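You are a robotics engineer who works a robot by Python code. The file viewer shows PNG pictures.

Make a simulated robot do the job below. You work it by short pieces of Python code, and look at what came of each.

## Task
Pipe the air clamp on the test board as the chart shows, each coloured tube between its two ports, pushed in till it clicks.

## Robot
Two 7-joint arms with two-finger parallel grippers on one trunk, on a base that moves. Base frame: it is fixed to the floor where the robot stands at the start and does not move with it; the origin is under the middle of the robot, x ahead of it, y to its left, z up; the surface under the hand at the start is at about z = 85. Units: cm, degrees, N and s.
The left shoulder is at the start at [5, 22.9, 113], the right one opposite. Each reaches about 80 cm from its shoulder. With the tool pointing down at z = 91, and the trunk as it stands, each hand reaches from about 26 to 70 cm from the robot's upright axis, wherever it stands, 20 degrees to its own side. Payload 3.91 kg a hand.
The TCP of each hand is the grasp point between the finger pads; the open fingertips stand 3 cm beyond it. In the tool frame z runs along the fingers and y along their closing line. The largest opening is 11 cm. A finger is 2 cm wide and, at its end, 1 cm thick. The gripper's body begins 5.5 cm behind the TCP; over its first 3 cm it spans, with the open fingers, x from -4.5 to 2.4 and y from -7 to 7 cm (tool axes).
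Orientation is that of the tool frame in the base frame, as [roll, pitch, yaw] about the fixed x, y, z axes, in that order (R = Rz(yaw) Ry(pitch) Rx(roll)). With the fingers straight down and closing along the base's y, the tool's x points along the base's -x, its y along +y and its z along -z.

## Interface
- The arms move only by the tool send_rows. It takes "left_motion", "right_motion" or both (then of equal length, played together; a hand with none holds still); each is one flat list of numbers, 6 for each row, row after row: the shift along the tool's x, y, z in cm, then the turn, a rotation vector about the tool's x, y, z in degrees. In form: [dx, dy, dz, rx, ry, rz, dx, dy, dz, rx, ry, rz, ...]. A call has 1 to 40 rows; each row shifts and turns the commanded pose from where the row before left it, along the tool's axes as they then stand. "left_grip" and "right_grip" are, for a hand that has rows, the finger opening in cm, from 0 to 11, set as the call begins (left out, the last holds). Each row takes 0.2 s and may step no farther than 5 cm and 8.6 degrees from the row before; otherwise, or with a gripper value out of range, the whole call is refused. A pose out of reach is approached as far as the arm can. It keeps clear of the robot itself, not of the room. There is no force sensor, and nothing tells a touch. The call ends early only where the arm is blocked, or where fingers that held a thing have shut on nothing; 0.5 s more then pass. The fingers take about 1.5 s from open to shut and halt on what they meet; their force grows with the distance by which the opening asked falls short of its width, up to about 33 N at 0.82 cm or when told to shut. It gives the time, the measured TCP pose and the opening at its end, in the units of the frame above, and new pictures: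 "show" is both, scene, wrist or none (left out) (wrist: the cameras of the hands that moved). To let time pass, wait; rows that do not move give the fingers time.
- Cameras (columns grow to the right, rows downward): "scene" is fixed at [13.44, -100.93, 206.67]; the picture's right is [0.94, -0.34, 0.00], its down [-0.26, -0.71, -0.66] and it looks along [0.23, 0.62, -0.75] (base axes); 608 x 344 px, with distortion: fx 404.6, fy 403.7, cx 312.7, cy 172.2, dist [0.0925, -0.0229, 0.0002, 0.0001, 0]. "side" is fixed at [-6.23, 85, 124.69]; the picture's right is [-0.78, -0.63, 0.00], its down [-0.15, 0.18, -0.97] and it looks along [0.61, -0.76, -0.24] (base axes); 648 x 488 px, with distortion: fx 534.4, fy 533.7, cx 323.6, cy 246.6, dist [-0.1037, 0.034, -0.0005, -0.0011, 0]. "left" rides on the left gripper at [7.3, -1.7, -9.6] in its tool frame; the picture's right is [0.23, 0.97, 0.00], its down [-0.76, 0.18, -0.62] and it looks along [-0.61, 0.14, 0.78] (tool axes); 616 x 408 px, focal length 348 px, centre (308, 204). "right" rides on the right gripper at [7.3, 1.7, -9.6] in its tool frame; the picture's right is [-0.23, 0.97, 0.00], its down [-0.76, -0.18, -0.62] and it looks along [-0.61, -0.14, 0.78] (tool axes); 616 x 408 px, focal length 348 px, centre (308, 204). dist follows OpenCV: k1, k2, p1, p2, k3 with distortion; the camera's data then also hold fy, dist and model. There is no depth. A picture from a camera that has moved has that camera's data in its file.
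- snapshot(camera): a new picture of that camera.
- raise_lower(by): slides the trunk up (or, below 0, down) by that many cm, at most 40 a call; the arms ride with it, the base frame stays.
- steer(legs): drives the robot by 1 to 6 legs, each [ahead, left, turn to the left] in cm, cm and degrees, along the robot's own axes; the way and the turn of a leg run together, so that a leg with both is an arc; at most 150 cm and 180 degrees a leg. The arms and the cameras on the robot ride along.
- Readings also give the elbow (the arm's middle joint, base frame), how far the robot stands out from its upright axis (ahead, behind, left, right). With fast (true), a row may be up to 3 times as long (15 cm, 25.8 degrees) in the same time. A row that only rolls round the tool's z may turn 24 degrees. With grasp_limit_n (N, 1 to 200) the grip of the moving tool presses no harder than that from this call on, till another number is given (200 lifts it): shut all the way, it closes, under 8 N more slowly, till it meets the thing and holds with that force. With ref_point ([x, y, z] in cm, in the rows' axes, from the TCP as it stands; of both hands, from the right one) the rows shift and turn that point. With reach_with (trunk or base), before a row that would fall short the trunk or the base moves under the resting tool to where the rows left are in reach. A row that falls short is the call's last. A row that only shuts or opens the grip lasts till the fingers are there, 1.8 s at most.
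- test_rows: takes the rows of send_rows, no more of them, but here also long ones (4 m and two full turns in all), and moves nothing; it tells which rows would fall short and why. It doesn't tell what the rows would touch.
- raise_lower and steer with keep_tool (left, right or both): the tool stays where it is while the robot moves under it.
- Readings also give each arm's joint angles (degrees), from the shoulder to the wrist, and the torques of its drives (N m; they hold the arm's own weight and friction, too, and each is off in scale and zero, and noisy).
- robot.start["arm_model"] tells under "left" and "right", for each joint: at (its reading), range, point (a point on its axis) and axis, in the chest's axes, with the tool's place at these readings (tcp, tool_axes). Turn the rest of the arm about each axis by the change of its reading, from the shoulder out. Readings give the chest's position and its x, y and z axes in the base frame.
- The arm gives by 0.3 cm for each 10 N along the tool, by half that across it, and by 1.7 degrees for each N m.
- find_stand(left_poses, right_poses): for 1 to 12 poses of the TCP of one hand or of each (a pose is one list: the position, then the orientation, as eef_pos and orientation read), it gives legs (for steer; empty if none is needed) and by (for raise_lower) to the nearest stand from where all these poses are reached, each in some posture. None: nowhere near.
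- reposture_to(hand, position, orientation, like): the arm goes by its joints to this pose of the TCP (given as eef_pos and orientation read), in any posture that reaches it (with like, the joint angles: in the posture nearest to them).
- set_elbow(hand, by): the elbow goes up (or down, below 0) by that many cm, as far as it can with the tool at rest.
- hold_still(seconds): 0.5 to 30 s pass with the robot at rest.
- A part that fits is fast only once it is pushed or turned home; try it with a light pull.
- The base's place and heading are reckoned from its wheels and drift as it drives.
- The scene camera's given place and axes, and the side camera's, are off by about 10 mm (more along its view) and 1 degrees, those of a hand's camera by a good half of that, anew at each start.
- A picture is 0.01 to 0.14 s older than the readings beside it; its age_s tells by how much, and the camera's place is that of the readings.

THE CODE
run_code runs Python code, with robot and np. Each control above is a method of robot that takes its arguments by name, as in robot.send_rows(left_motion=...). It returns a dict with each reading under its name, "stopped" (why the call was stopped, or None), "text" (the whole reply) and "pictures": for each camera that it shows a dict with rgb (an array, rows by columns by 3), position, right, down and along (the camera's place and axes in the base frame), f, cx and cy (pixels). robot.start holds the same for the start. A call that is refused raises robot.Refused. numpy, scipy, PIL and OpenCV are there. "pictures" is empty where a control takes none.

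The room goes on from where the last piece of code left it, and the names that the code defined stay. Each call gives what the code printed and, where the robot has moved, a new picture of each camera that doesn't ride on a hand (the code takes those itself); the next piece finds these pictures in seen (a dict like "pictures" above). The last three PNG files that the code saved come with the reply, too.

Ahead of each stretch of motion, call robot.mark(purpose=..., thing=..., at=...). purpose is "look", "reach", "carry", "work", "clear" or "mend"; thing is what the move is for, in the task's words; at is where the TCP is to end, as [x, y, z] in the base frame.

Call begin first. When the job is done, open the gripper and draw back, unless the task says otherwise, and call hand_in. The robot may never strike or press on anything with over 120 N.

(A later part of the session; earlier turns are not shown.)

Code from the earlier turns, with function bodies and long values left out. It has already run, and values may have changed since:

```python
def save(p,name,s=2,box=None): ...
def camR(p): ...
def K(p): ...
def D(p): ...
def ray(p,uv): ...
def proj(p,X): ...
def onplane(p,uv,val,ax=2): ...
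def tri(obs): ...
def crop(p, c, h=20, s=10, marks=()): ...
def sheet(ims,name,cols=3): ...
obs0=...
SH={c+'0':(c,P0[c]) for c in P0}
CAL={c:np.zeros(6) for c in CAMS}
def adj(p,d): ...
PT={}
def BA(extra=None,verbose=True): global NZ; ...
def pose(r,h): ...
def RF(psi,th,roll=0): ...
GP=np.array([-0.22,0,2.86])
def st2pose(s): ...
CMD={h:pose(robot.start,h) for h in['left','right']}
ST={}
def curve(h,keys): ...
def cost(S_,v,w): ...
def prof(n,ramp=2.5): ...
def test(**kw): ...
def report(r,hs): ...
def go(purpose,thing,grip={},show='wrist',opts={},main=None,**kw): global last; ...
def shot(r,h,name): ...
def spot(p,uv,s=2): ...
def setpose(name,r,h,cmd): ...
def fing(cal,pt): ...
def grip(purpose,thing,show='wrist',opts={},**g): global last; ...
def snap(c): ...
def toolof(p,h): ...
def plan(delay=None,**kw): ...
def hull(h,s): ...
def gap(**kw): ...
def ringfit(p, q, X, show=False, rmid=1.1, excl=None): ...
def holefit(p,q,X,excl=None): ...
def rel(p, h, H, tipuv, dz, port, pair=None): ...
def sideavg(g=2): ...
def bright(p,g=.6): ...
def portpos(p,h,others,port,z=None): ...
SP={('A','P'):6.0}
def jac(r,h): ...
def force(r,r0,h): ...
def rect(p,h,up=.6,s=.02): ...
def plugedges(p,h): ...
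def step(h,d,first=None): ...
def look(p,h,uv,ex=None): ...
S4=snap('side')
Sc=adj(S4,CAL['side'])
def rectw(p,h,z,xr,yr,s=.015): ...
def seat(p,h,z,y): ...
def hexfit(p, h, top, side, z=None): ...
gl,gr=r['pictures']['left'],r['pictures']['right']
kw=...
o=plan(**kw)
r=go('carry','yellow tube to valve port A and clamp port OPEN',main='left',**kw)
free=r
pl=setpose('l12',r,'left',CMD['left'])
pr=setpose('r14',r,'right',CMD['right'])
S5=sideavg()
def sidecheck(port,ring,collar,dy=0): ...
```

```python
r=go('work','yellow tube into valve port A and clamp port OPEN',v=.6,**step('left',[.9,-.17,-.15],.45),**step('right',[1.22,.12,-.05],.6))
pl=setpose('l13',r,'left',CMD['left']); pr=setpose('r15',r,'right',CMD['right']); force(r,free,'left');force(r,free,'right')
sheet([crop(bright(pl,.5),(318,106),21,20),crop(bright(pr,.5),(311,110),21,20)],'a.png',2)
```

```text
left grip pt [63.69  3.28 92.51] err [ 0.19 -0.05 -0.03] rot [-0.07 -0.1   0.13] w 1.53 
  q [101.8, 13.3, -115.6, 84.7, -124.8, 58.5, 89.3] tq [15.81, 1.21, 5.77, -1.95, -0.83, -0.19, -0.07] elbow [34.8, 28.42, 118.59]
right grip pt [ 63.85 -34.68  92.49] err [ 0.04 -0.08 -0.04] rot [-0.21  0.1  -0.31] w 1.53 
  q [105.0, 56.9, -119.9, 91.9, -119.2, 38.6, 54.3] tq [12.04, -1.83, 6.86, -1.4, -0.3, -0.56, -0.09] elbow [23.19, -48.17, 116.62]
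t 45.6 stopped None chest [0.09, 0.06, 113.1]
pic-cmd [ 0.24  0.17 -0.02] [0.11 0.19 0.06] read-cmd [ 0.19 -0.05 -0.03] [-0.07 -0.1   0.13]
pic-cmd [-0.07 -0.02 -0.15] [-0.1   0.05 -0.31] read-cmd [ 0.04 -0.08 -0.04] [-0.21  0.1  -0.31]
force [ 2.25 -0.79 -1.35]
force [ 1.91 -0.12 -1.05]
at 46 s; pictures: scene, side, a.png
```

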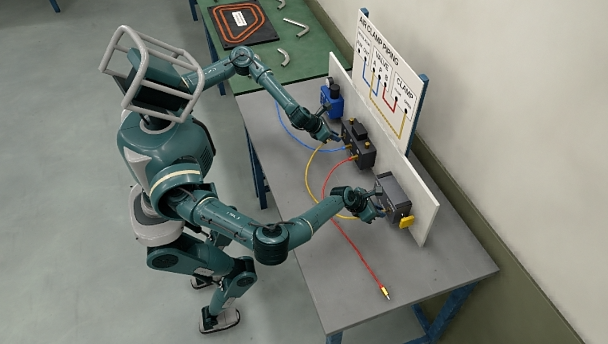

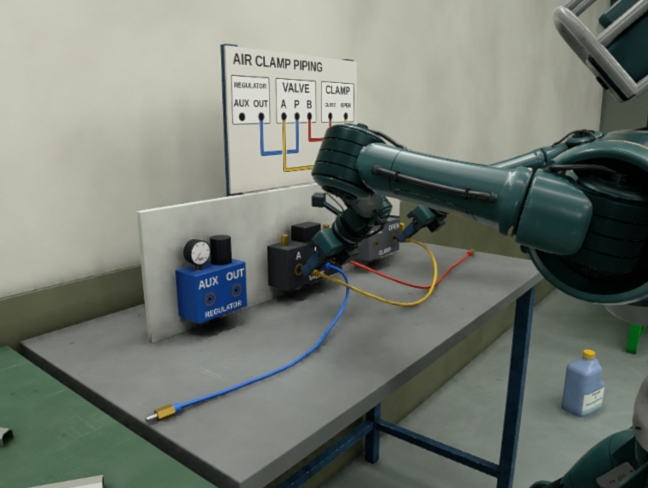

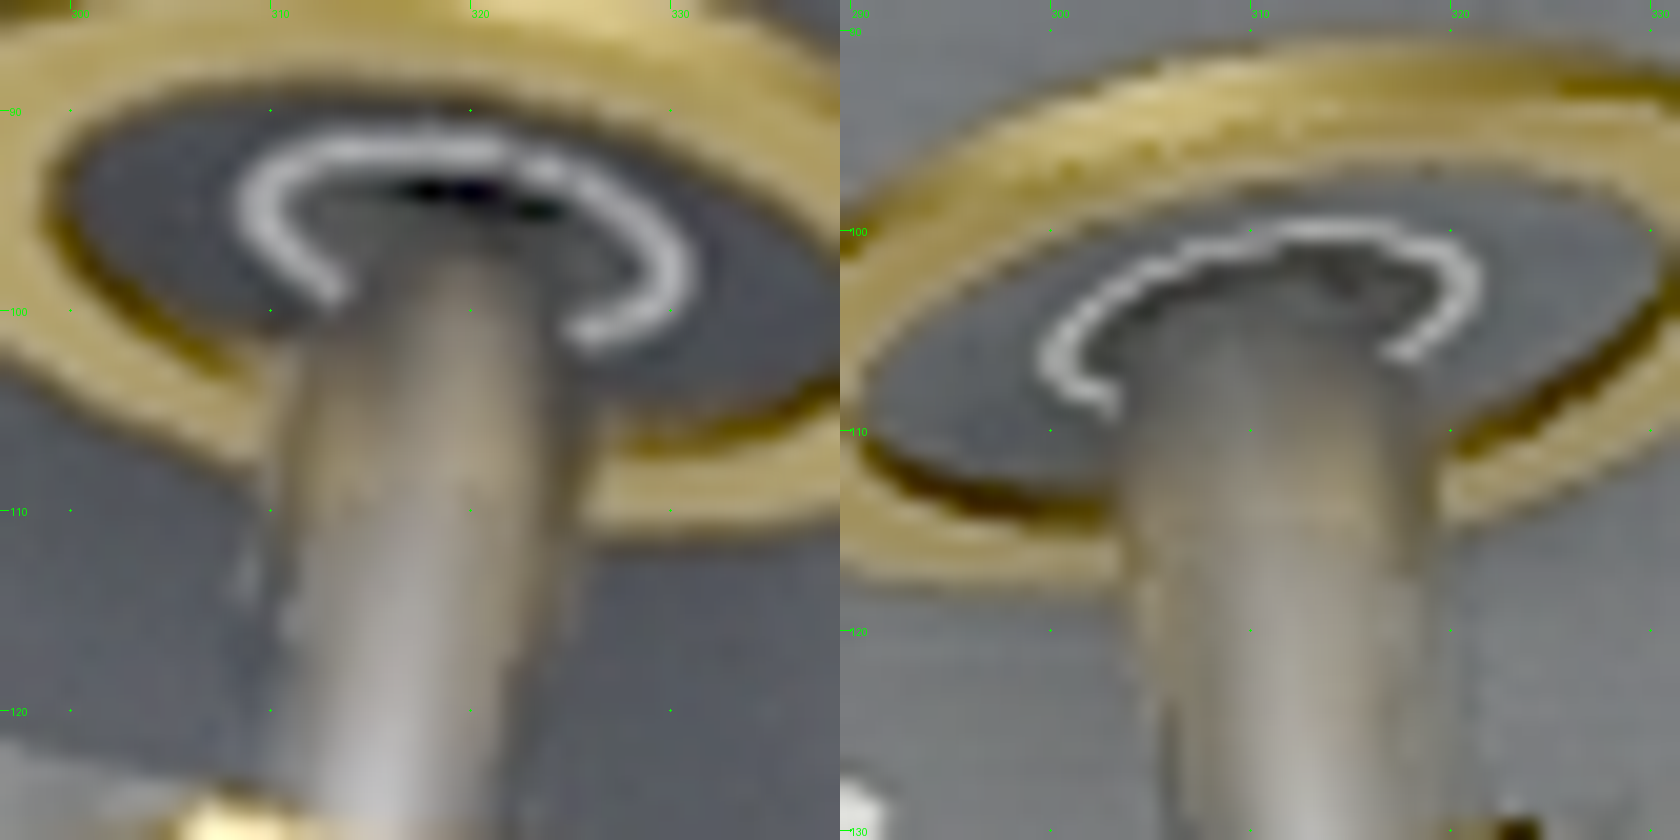

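```python
def avg(h,p,n=4):
    s=dict(p); s['rgb']=np.mean([snap(h)['rgb'] for i in range(n)],0).astype(np.uint8); return s
pla,pra=avg('left',pl),avg('right',pr)
exl=lambda u:abs(u[0]-318)<10 and u[1]>96; exr=lambda u:abs(u[0]-310.5)<10 and u[1]>103
q=adj(pl,CAL['left']); holefit(pla,q,PT['A'],excl=exl); t,R=pl['tool']; print(t+R@GP)
q=adj(pr,CAL['right']); a=holefit(pra,q,PT['OPEN'],excl=exr); b=holefit(pra,q,PT['CLOSE']); t,R=pr['tool']; print(t+R@GP)
A_,B_=onplane(q,a,92.4),onplane(q,b,92.4); z=q['position'][2]+8.4/np.linalg.norm(A_-B_)*(92.4-q['position'][2]); print(onplane(q,a,z)-t-R@GP)
S5=sideavg(); sheet([crop(S5,(309,270),21,20),crop(S5,(400,238),21,20)],'a.png',2)
sheet([crop(bright(x,.5),c,14,15) for x,c in[(SH['l12'][1],(318,100)),(pla,(318,100)),(SH['r14'][1],(311,106)),(pra,(311,106))]],'b.png',4)
```

```text
ring (array([66.45,  3.43, 92.9 ]), np.float64(1.067), 44, np.float64(0.012)) hole [66.55  3.42 92.81] 0.437 25 0.005
[63.71  3.39 92.51]
   ring (array([ 66.39, -34.77,  92.81]), np.float64(1.069), 42, np.float64(0.012)) hole [ 66.49 -34.76  92.76] 0.436 18 0.006
   ring (array([ 66.4 , -26.56,  92.81]), np.float64(1.065), 60, np.float64(0.015)) hole [ 66.5  -26.55  92.76] 0.44 60 0.014
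[ 63.8  -34.65  92.43]
[ 2.82 -0.09  0.01]
at 46 s; pictures: a.png, b.png
```

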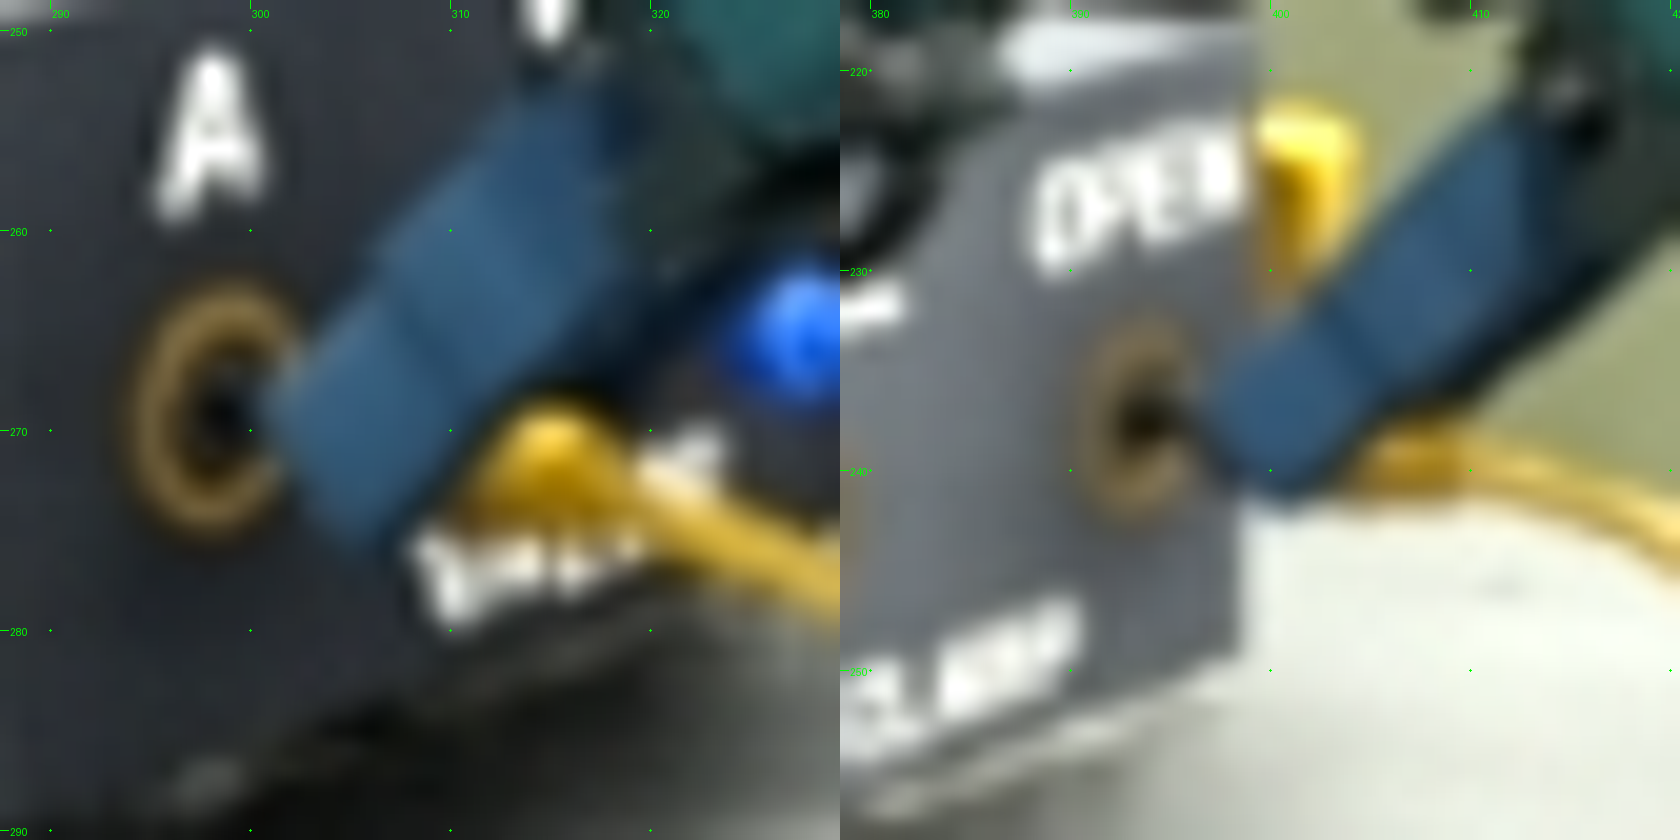

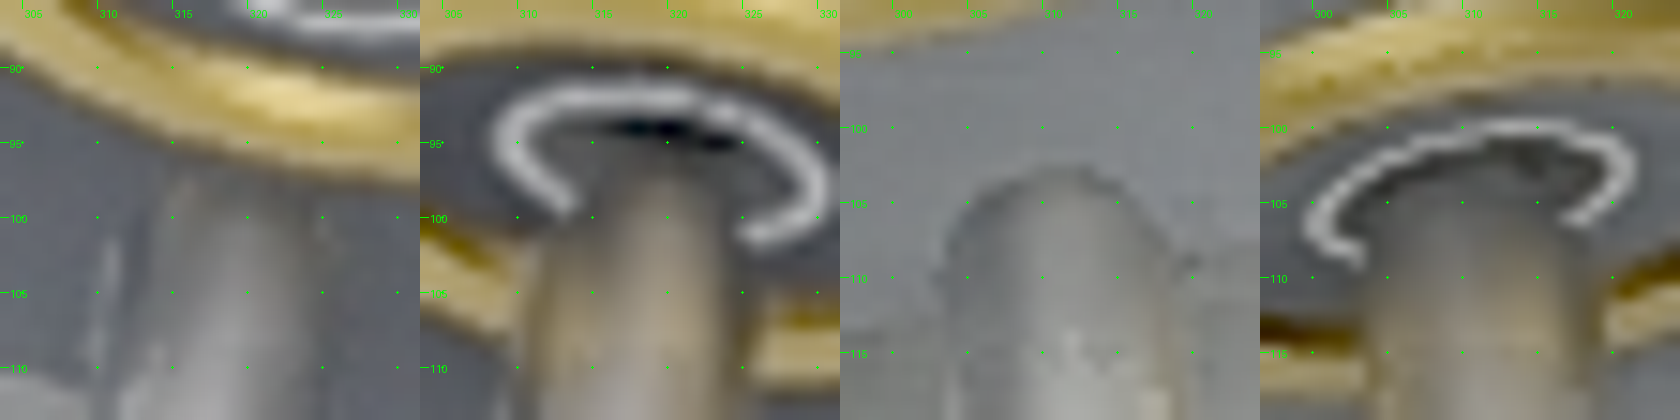

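```python
free=r
r=go('work','yellow tube into valve port A and clamp port OPEN',n=2,**step('left',[.6,0,.06],.2),**step('right',[.6,-.03,.06],.2))
pl=setpose('l14',r,'left',CMD['left']); pr=setpose('r16',r,'right',CMD['right']); Fl=force(r,free,'left');Fr=force(r,free,'right')
ims=[crop(bright(pl,.5),(318,116),21,15),crop(bright(pr,.5),(311,120),21,15)]
adv=[r[h+'_eef_pos'][0]-free[h+'_eef_pos'][0] for h in('left','right')]; print(adv)
if Fl[0]<4 and Fr[0]<4 and min(adv)>.38:
    r=go('work','yellow tube into valve port A and clamp port OPEN',v=.5,**step('left',[1.65,0,0]),**step('right',[1.7,0,0]))
    pl=setpose('l15',r,'left',CMD['left']); pr=setpose('r17',r,'right',CMD['right']); Fl=force(r,free,'left');Fr=force(r,free,'right')
    ims+=[crop(bright(pl),(310,155),52,6),crop(bright(pr),(316,160),52,6)]
sheet(ims,'a.png',2)
```

```text
left grip pt [64.17  3.18 92.59] err [ 0.08 -0.15  0.01] rot [-0.07  0.3   0.23] w 1.53 
  q [101.5, 12.9, -115.4, 82.9, -123.8, 58.0, 87.8] tq [17.95, 0.17, 7.1, -2.77, -1.41, -0.26, -0.07] elbow [35.0, 27.92, 118.62]
right grip pt [ 64.32 -34.77  92.44] err [-0.09 -0.15 -0.14] rot [-0.07  0.3  -0.27] w 1.53 
  q [104.6, 56.0, -119.7, 90.1, -117.8, 38.2, 53.1] tq [13.08, -2.9, 7.86, -2.19, -0.65, -0.77, -0.03] elbow [23.54, -47.28, 116.67]
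t 46.4 stopped None chest [0.04, 0.07, 113.1]
pic-cmd [ 0.13  0.21 -0.07] [0.16 0.38 0.09] read-cmd [ 0.08 -0.15  0.01] [-0.07  0.3   0.23]
pic-cmd [-0.2  -0.08 -0.4 ] [-0.14  0.37 -0.37] read-cmd [-0.09 -0.15 -0.14] [-0.07  0.3  -0.27]
force [ 0.81 -0.7   3.52]
force [ 3.26 -0.16  0.66]
[0.490000000000002, 0.46999999999999886]
left grip pt [64.93  3.28 92.5 ] err [-0.77 -0.07 -0.06] rot [0.14 1.1  0.34] w 1.53 
  q [100.8, 11.9, -114.9, 79.5, -121.8, 57.2, 84.8] tq [20.53, 1.27, 7.4, -6.56, -3.23, -1.22, -0.15] elbow [35.53, 27.72, 118.13]
right grip pt [ 65.31 -34.77  92.43] err [-0.77 -0.13 -0.13] rot [-0.28  1.   -0.58] w 1.53 
  q [103.7, 53.7, -119.2, 86.3, -114.4, 37.8, 50.1] tq [15.92, -4.21, 9.81, -4.34, -1.45, -2.07, 0.01] elbow [24.55, -46.77, 116.57]
t 47.7 stopped None chest [-0.36, 0.04, 113.02]
pic-cmd [-0.77  0.12 -0.09] [0.17 1.1  0.23] read-cmd [-0.77 -0.07 -0.06] [0.14 1.1  0.34]
pic-cmd [-0.9  -0.14 -0.3 ] [-0.18  1.02 -0.37] read-cmd [-0.77 -0.13 -0.13] [-0.28  1.   -0.58]
force [16.12 -3.86  2.01]
force [14.77 -0.05  0.82]
at 48 s; pictures: scene, side, a.png
```

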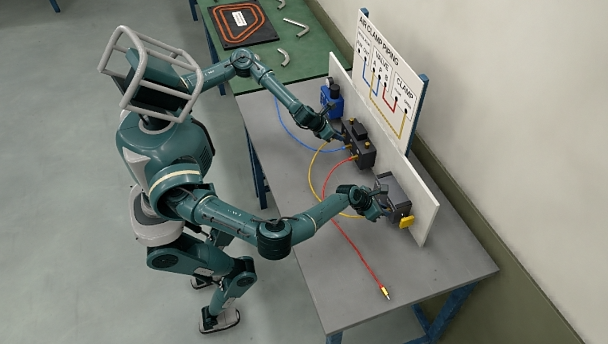

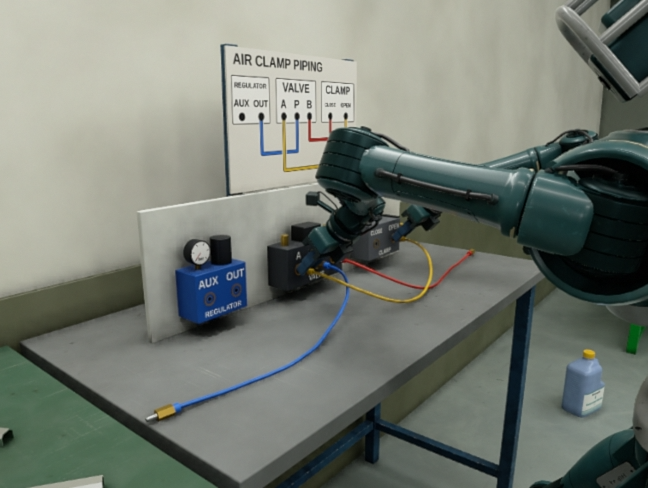

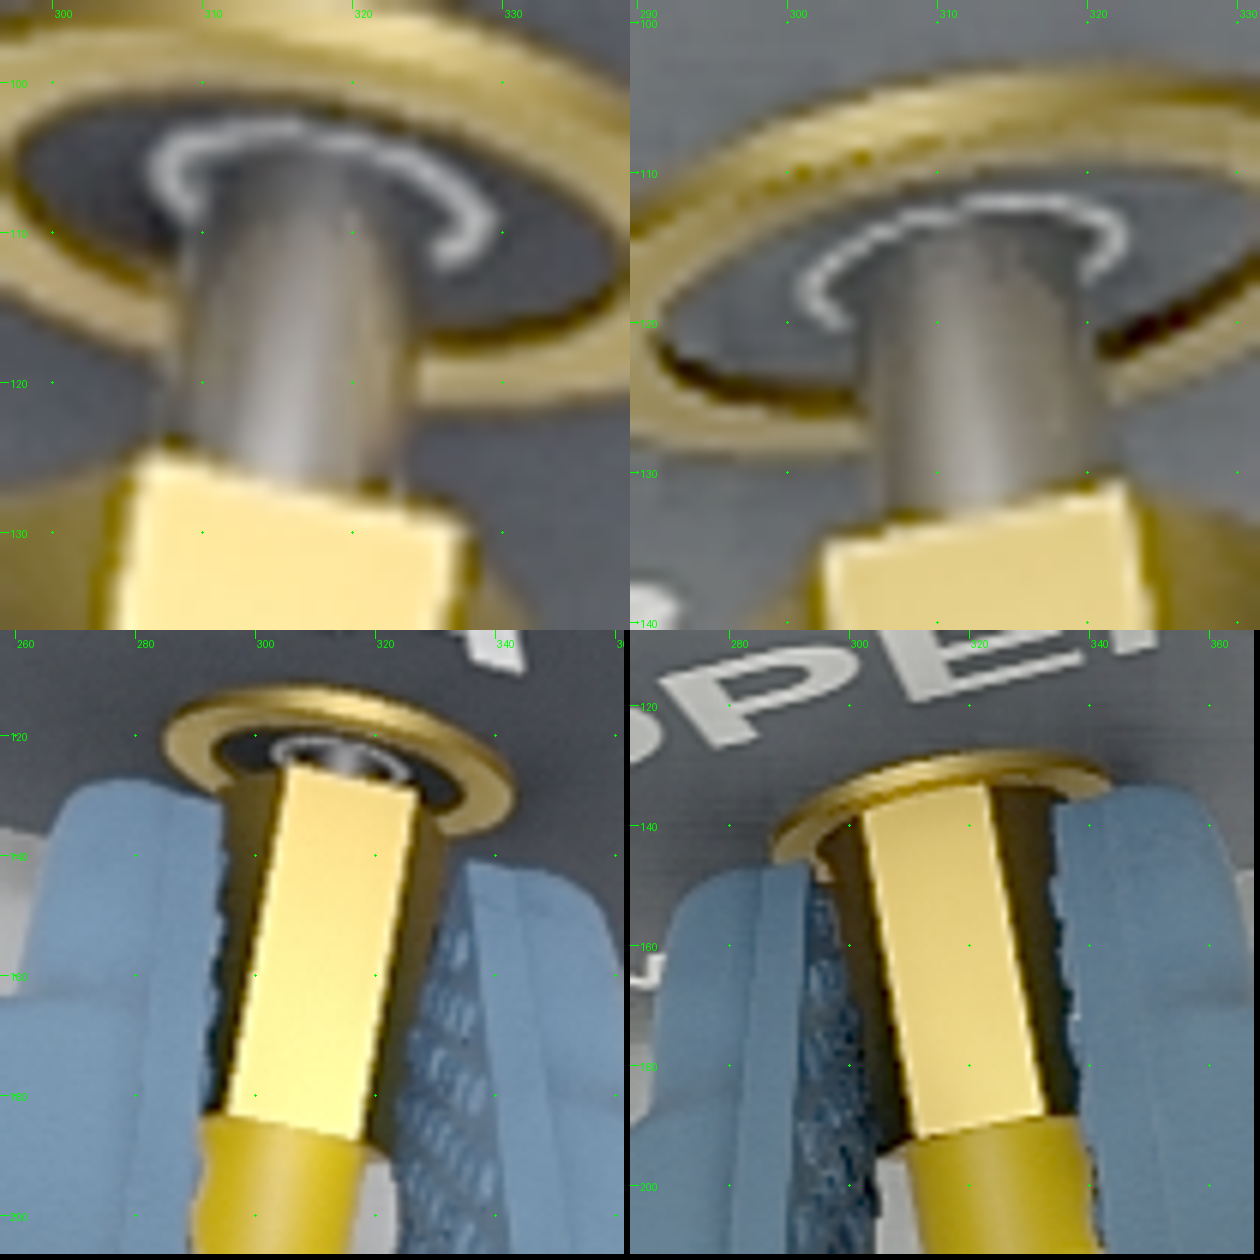

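```python
r=go('work','yellow tube: press home in A, light pull at OPEN',v=.7,**step('left',[.55,0,0]),**step('right',[-1.2,0,0]))
pl=setpose('l16',r,'left',CMD['left']); pr=setpose('r18',r,'right',CMD['right']); Fl=force(r,free,'left');Fr=force(r,free,'right')
sheet([crop(bright(pl),(310,155),52,7),crop(bright(pr),(316,160),52,7)],'a.png',2)
```

```text
left grip pt [65.28  3.47 92.47] err [-0.96  0.12 -0.08] rot [0.21 1.4  0.31] w 1.53 
  q [100.7, 11.8, -114.8, 78.8, -121.3, 57.0, 84.0] tq [20.86, 2.48, 7.1, -8.2, -3.57, -1.55, -0.16] elbow [35.53, 27.72, 118.13]
right grip pt [ 65.14 -34.88  92.43] err [ 0.22 -0.25 -0.17] rot [-0.21 -0.2  -0.31] w 1.53 
  q [103.5, 54.8, -118.9, 87.9, -117.5, 37.5, 52.4] tq [13.05, -1.06, 7.03, 1.04, 0.24, -0.12, -0.05] elbow [24.07, -47.25, 116.6]
t 48.5 stopped None chest [0.01, 0.08, 112.99]
pic-cmd [-0.94  0.17 -0.02] [0.33 1.29 0.13] read-cmd [-0.96  0.12 -0.08] [0.21 1.4  0.31]
pic-cmd [ 0.25 -0.04 -0.4 ] [-0.25 -0.13 -0.35] read-cmd [ 0.22 -0.25 -0.17] [-0.21 -0.2  -0.31]
force [21.86 -4.46  0.14]
force [-12.51   1.19   5.71]
at 49 s; pictures: scene, side, a.png
```

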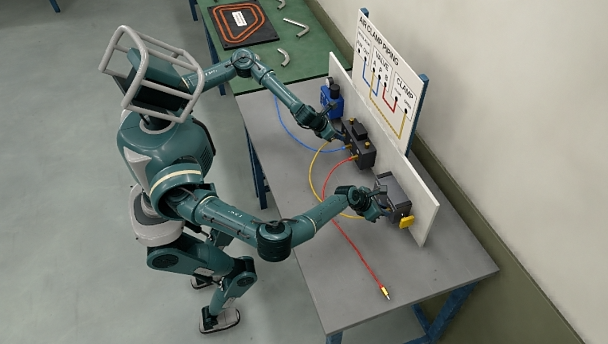

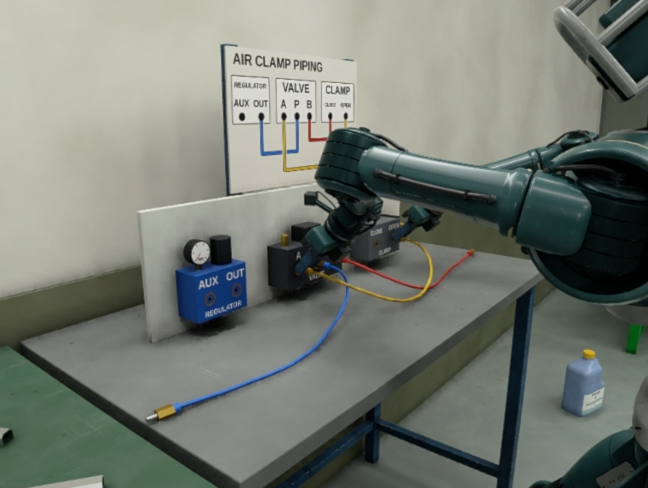

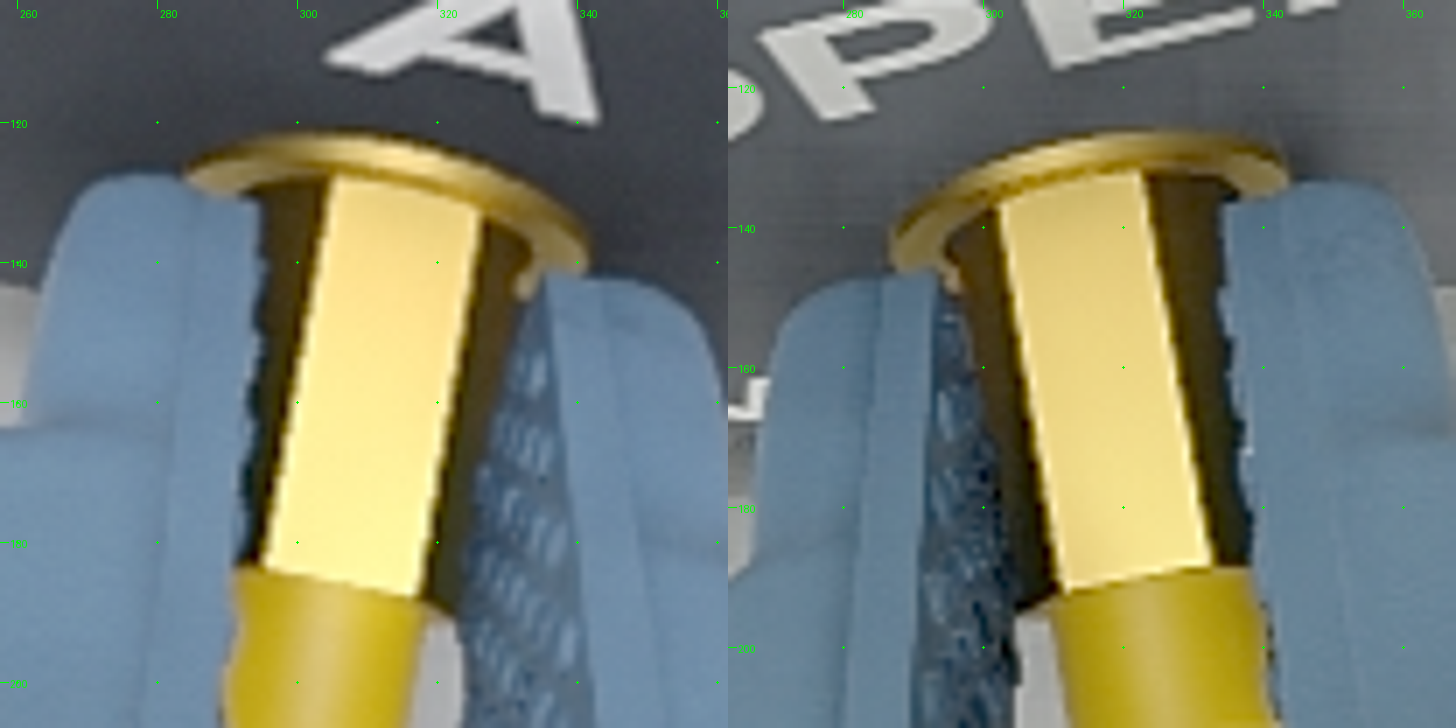

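```python
r=go('work','yellow tube at valve port A, light pull',v=.9,grip={'right':3.8},**step('left',[-1.55,0,0]),**step('right',[0,0,0]))
pl=setpose('l17',r,'left',CMD['left']); Fl=force(r,free,'left')
t,R=pl['tool']; g=t+R@GP; seat(pl,'left',g[2]+.6,g[1])
S6,C6=snap('side'),snap('scene'); Cc=adj(C6,CAL['scene'])
sheet([crop(bright(pl),(310,155),50,6),crop(SH['l10'][1],(473,80),50,6),crop(S6,(163,413),25,12),crop(C6,(385,293),15,20),crop(S6,(470,252),15,20),crop(S4,(163,413),25,12)],'a.png',3)
save(C6,'b.png',4,(230,60,460,344))
```

```text
left grip pt [65.28  3.34 92.42] err [ 0.53  0.02 -0.18] rot [-0.14 -0.2  -0.04] w 1.53 
  q [100.7, 12.4, -114.9, 80.6, -124.3, 57.1, 86.5] tq [16.63, -0.76, 6.66, 1.01, 0.17, 0.27, -0.12] elbow [35.37, 27.91, 117.78]
right grip pt [ 64.97 -34.91  92.59] err [ 0.06 -0.28  0.01] rot [-0.14  0.3  -0.44] w 3.76 
  q [104.1, 55.6, -118.9, 89.0, -116.9, 38.3, 52.0] tq [12.98, -1.59, 7.04, -0.96, -0.33, -0.44, -0.03] elbow [23.58, -47.59, 116.57]
t 49.9 stopped None chest [0.2, -0.08, 113.0]
pic-cmd [ 0.58  0.14 -0.17] [ 0.07 -0.09 -0.01] read-cmd [ 0.53  0.02 -0.18] [-0.14 -0.2  -0.04]
force [-13.07   1.66   5.37]
[67.   66.91 66.76 66.65 64.24 63.17] [ 8. 60. 36. 34. 41. 15.]
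at 50 s; pictures: scene, side, a.png, b.png
```

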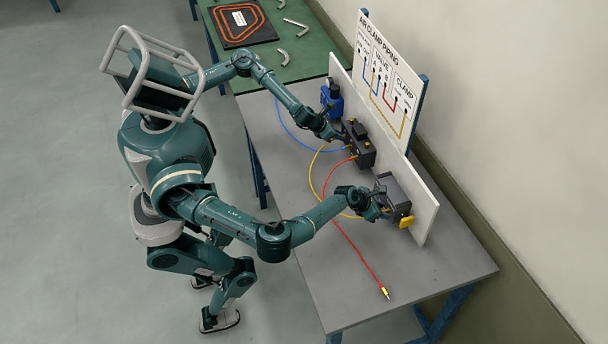

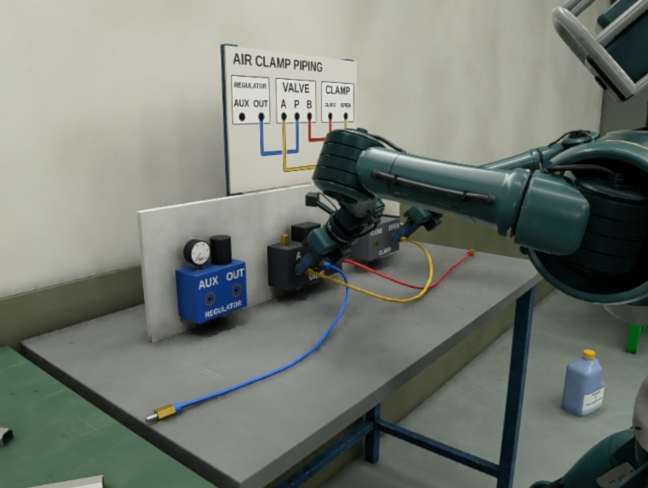

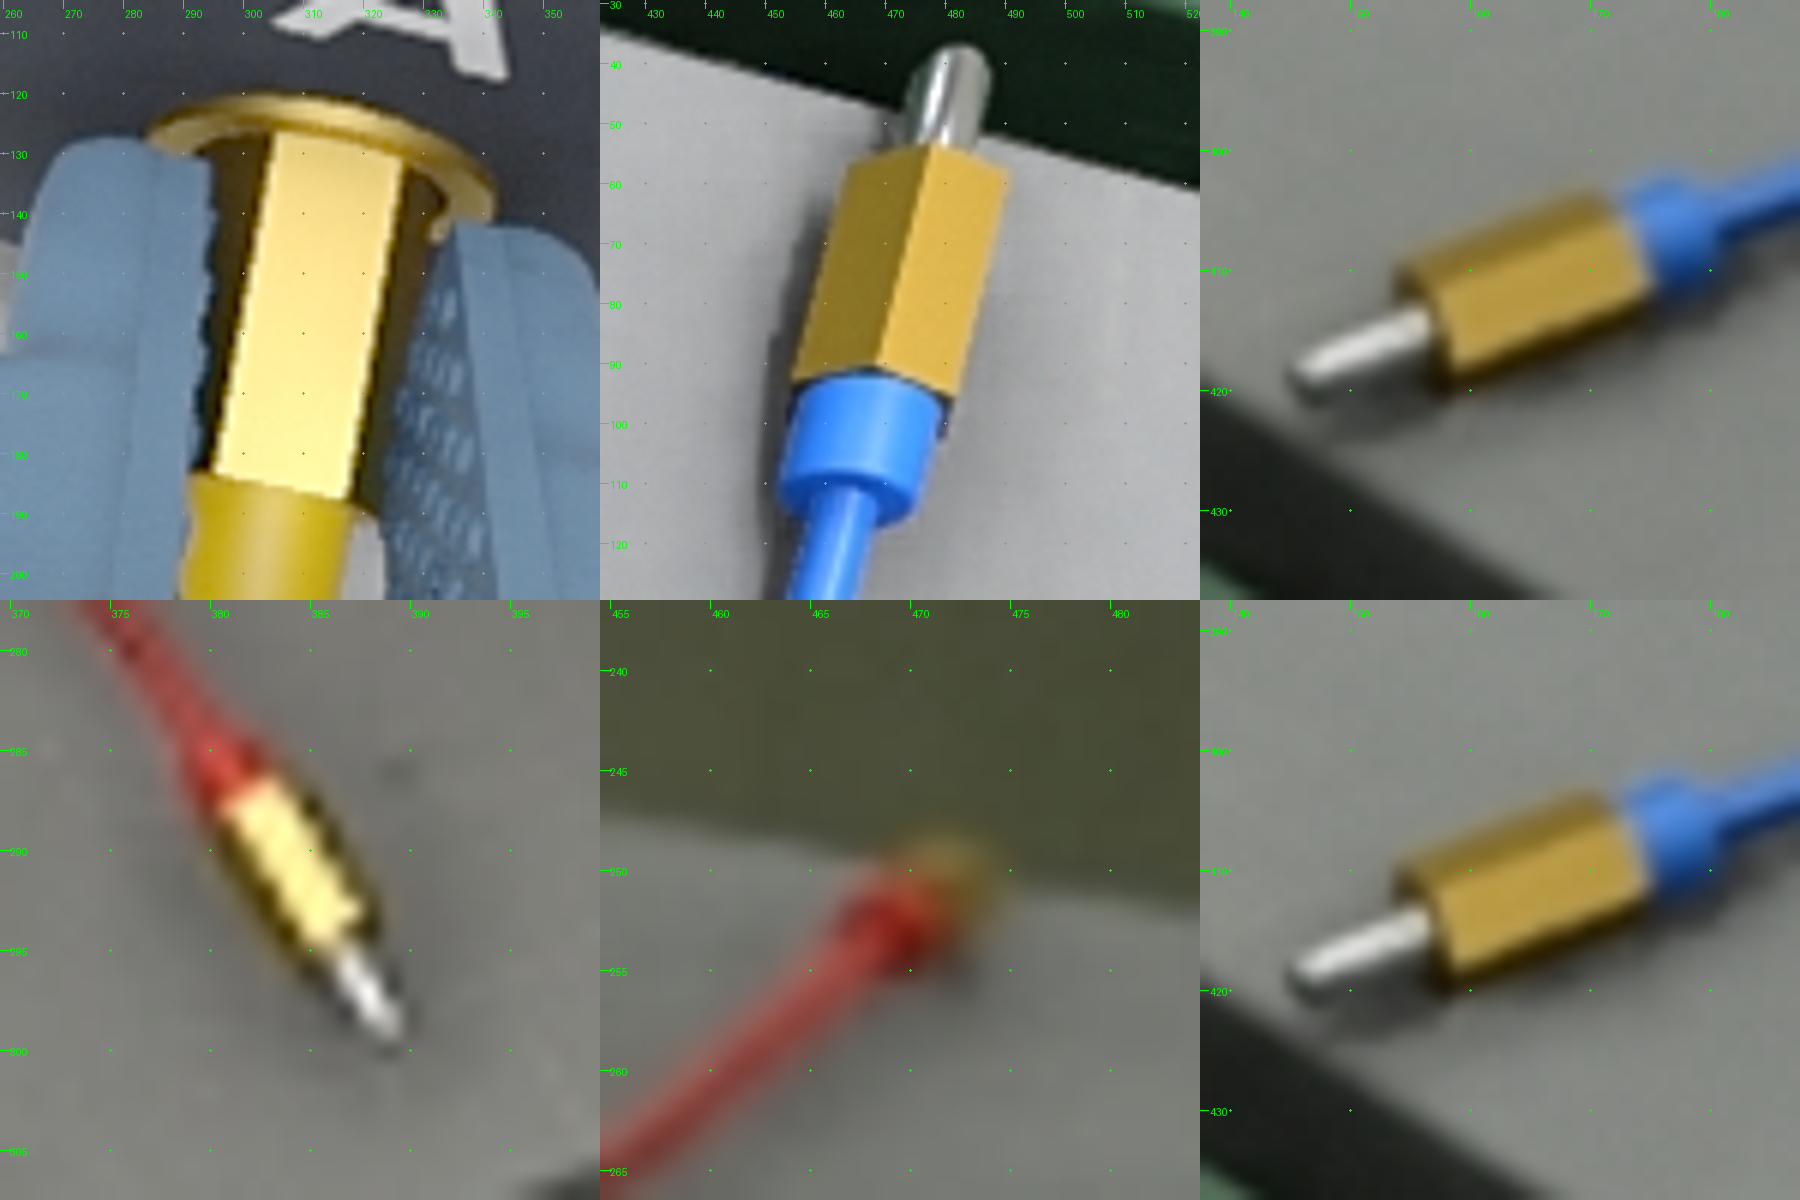

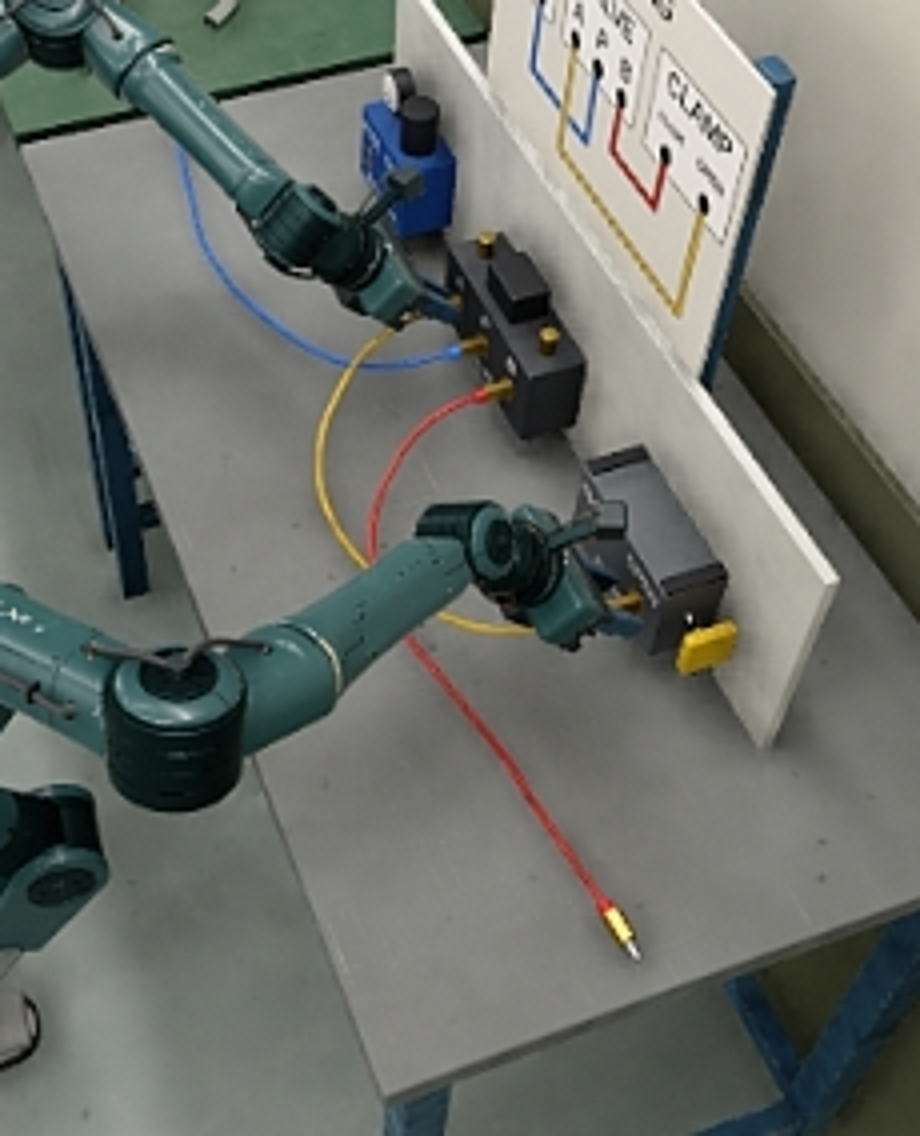

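```python
bl=hexfit(SH['l10'][1],'left',[(477.5,53.3),(490.8,58),(468.3,90.5),(481.8,95.5)],[(463.7,57.5),(np.nan,np.nan),(454.3,93.5),(479.5,102)],z=85.62)
e=PT['rR']-onplane(Cc,obs0['rR']['scene'],PT['rR'][2])
X=np.array([onplane(Cc,u,PT['rR'][2])+e for u in[(384.3,291.3),(389.3,299.5),(380.3,284.7)]]); d=X[1]-X[2]; rr=np.r_[X[0],np.degrees(np.arctan2(d[1],d[0]))]; print(rr,e)
def above(x,z=89.6,b=.4): return [x[0]-b*np.cos(np.radians(x[3])),x[1]-b*np.sin(np.radians(x[3])),z,x[3],45]
kw=dict(left=[[62.3,3.5,95.6,0,45],[55,22,99,38,45],[bl[0]+.4,bl[1]-4.5,93.8,bl[3]-6,45],above(bl)],
        right=[[62.3,-34.8,95.6,0,45],[56.5,-46,97.5,-38,45],[rr[0],rr[1]+2.5,93.3,rr[3]+5,45],above(rr)])
gap(**kw);test(**kw)
o=plan(**kw); ok='every row' in robot.test_rows(**{h+'_motion':o[h][0] for h in o})['text']
if ok:
    r=go('clear','yellow tube at valve port A',grip={'left':3.8},n=1,show='none',**step('left',[0,0,0]))
    r=go('reach','free plugs of the blue tube and the red tube',main='left',**kw)
    pl=setpose('l18',r,'left',CMD['left']); pr=setpose('r19',r,'right',CMD['right'])
    sheet([crop(pl,(295,170),60,7),crop(pr,(325,170),60,7)],'a.png',2)
    save(snap('scene'),'b.png',4,(230,60,460,344))
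```

```text
left plug [50.39 49.23 85.62 82.43] minus grip [ 9.48  7.82 -3.84] dyaw -6.6 rms 0.41
[ 53.97 -57.98  85.95 -85.54] [-0.02 -0.06  0.  ]
gap [24. 24. 25. 28. 31. 34. 37. 40. 43. 46. 49. 53. 57. 62. 67. 69. 70.]
17 rows every row is in reach
left grip pt [64.51  3.32 92.52] err [-0.23  0.   -0.07] rot [-0.14  0.1  -0.04] w 3.76 
  q [101.0, 12.6, -114.8, 81.7, -124.0, 57.8, 86.9] tq [15.51, 0.46, 5.81, -2.05, -0.56, -0.04, -0.08] elbow [35.24, 28.0, 118.24]
t 50.7 stopped None chest [0.02, -0.02, 113.11]
left grip pt [50.35 48.78 89.49] err [ 0.01 -0.06 -0.11] rot [-0.11 -0.06 -0.  ] w 3.76 
  q [105.0, 54.4, -125.5, 91.9, -121.0, 89.9, 123.9] tq [12.44, -1.53, 5.23, -1.07, -0.65, 0.38, -0.04] elbow [24.1, 47.27, 116.67]
right grip pt [ 53.75 -57.77  89.52] err [-0.2  -0.2  -0.08] rot [ 0.22 -0.2  -0.14] w 3.76 
  q [99.2, 53.9, -121.1, 70.7, -121.3, 81.5, 110.3] tq [12.47, -2.23, 4.99, -1.66, -0.71, 0.2, 0.03] elbow [24.52, -47.05, 114.85]
t 55.2 stopped None chest [-0.02, -0.05, 112.82]
pic-cmd [0.07 0.15 0.04] [-0.17  0.12 -0.12] read-cmd [ 0.01 -0.06 -0.11] [-0.11 -0.06 -0.  ]
pic-cmd [-0.07 -0.15 -0.34] [ 0.11 -0.14 -0.09] read-cmd [-0.2  -0.2  -0.08] [ 0.22 -0.2  -0.14]
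at 55 s; pictures: scene, side, a.png, b.png
```

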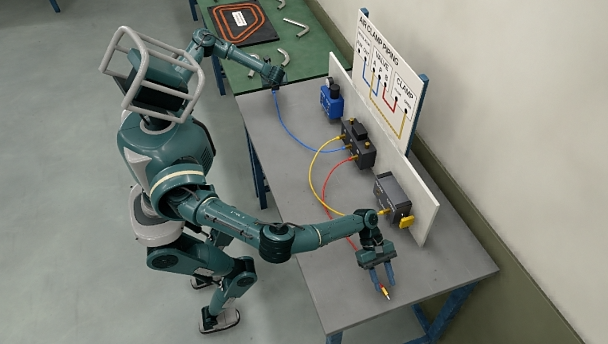

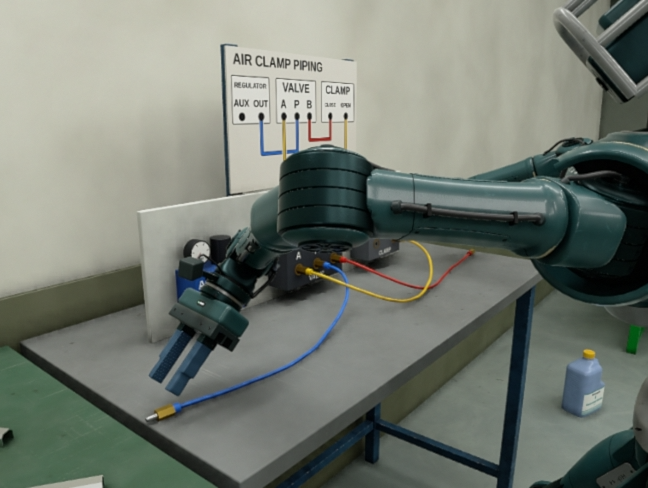

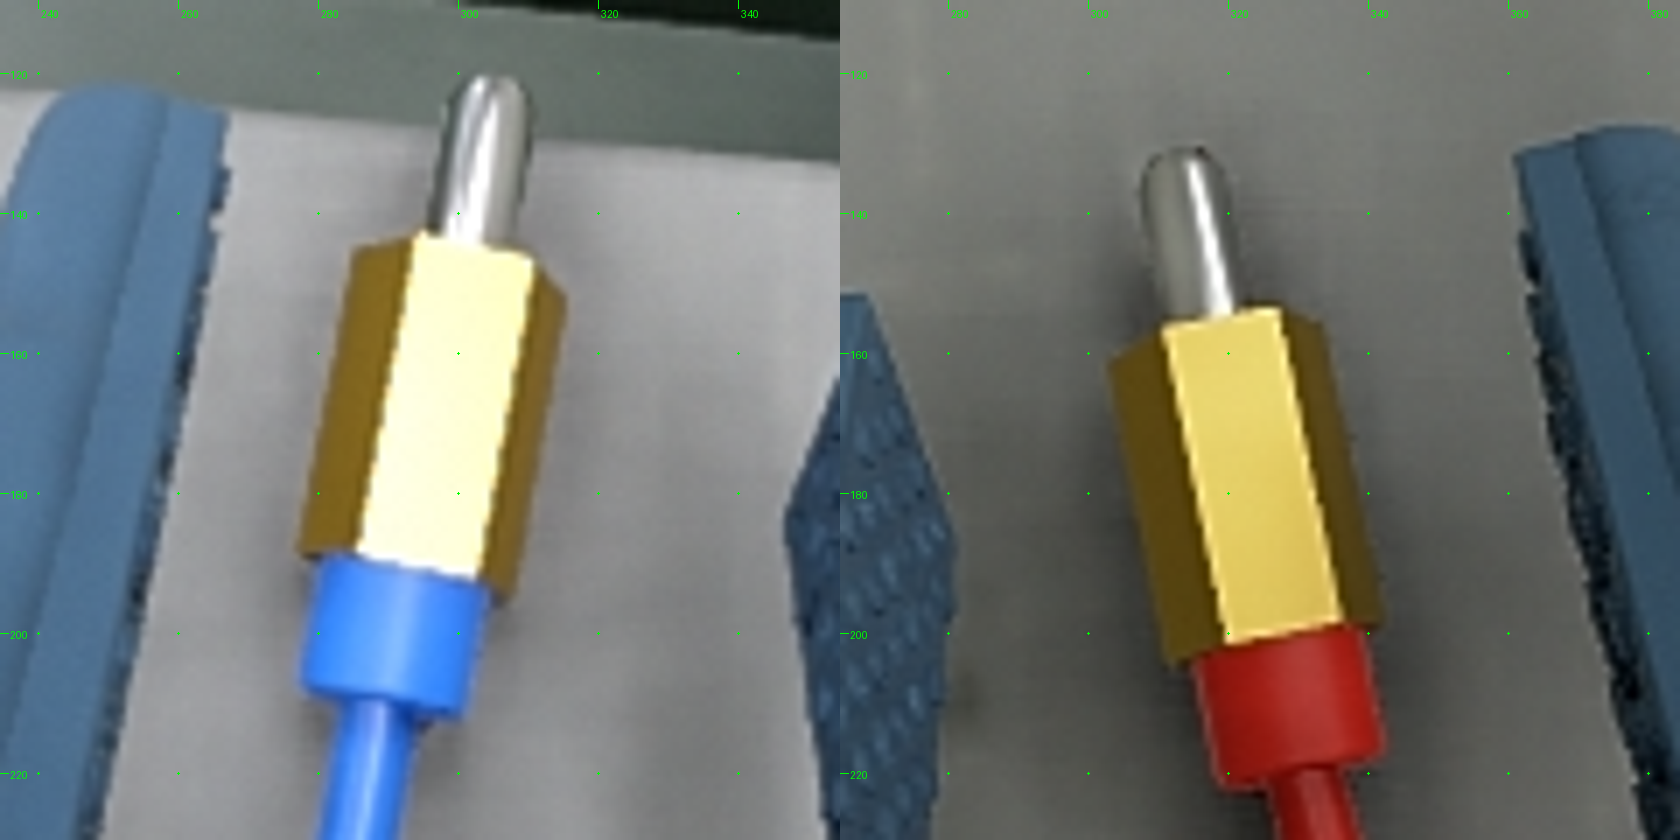

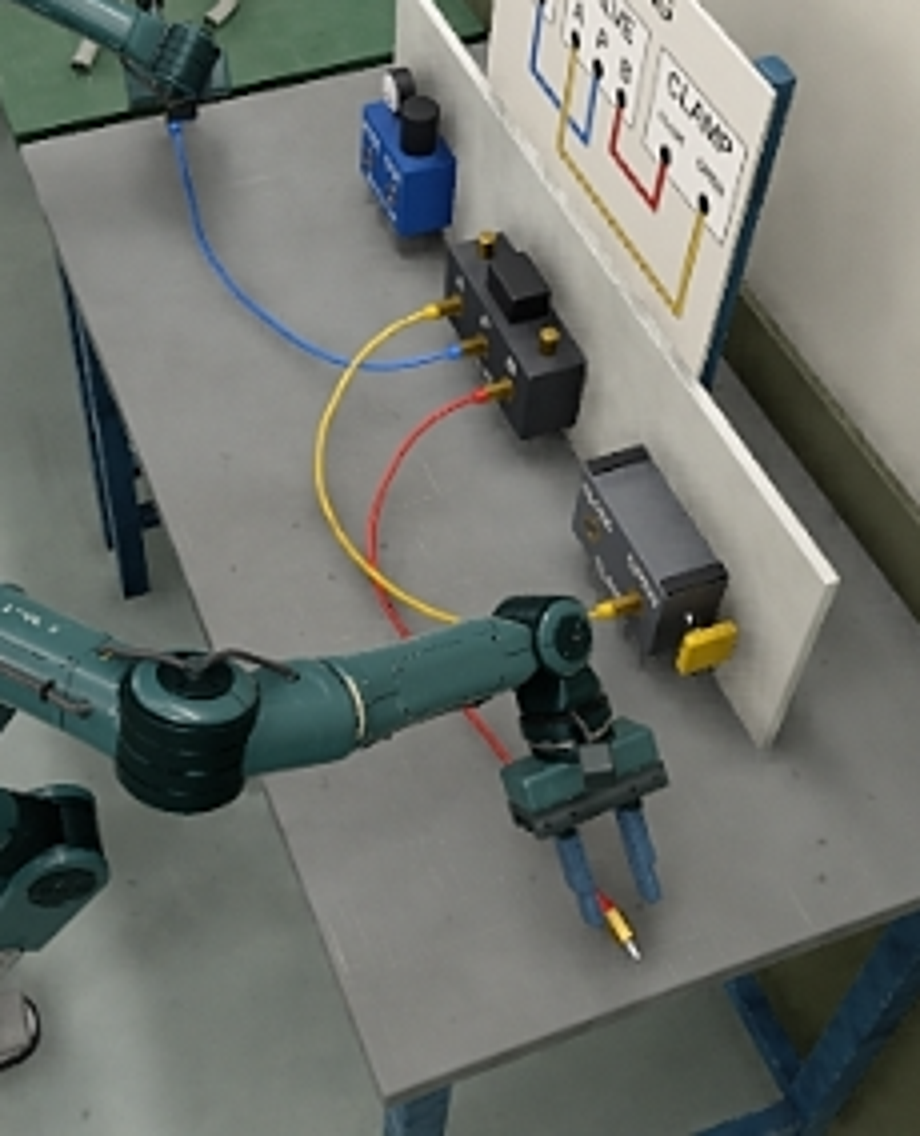

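```python
bl=hexfit(pl,'left',[(293.7,142.5),(311,146.3),(285.2,188.8),(302.8,192.5)],[(285,145.3),(315.7,151.8),(276.7,189),(308,195.3)],z=85.66)
rr=hexfit(pr,'right',[(310.5,156),(327.3,153),(319.7,202),(336.5,198)],[(303,161.7),(333.7,155.7),(311.5,205),(342.8,198.7)],z=85.7)
a=np.array(above(bl,85.7,.08)); b=np.array(above(rr,85.76,.06))
a[:2]-=.5*(pl['tool'][0]-CMD['left'][0])[:2]; b[:2]-=.7*(pr['tool'][0]-CMD['right'][0])[:2]; print(a,b)
assert np.abs(a[:2]-ST['left'][:2]).max()<1 and np.abs(b[:2]-ST['right'][:2]).max()<1
r=go('reach','free plugs of the blue tube and the red tube',left=[a],right=[b],v=2)
pl=setpose('l19',r,'left',CMD['left']); pr=setpose('r20',r,'right',CMD['right'])
sheet([plugedges(pl,'left'),plugedges(pr,'right')],'a.png',2)
```

```text
left plug [50.41 49.31 85.66 82.32] minus grip [ 0.03  0.44 -3.9 ] dyaw -0.1 rms 0.41
right plug [ 54.09 -57.82  85.7  -84.59] minus grip [ 0.28 -0.07 -3.69] dyaw 0.9 rms 1.00
[50.38 49.21 85.7  82.32 45.  ] [ 54.18 -57.63  85.76 -84.59  45.  ]
left grip pt [50.36 49.19 85.63] err [-0.01 -0.02 -0.07] rot [-0.11 -0.06  0.21] w 3.76 
  q [96.8, 53.7, -121.9, 88.8, -124.7, 87.5, 125.8] tq [10.66, -0.7, 4.31, -1.13, -0.43, -0.08, 0.03] elbow [24.67, 46.92, 114.46]
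right grip pt [ 54.15 -57.93  85.62] err [-0.02 -0.3  -0.15] rot [-0.09 -0.08 -0.24] w 3.76 
  q [94.0, 52.1, -121.3, 67.5, -122.1, 77.0, 112.2] tq [12.79, -0.6, 4.78, -1.43, -0.71, 0.25, 0.05] elbow [25.56, -46.53, 113.3]
t 56.0 stopped None chest [-0.02, 0.02, 113.09]
pic-cmd [ 0.09 -0.1   0.08] [-0.07  0.    0.1 ] read-cmd [-0.01 -0.02 -0.07] [-0.11 -0.06  0.21]
pic-cmd [-0.11 -0.13 -0.19] [ 0.03 -0.12 -0.03] read-cmd [-0.02 -0.3  -0.15] [-0.09 -0.08 -0.24]
left edges [1.487, -0.994, -1.989, 0.531, -0.375] len 2.481 3.477 width 0.906 top above GP 1.05
right edges [1.194, -1.248, -2.323, 0.378, -0.505] len 2.442 3.517 width 0.883 top above GP 0.84
at 56 s; pictures: scene, side, a.png
```

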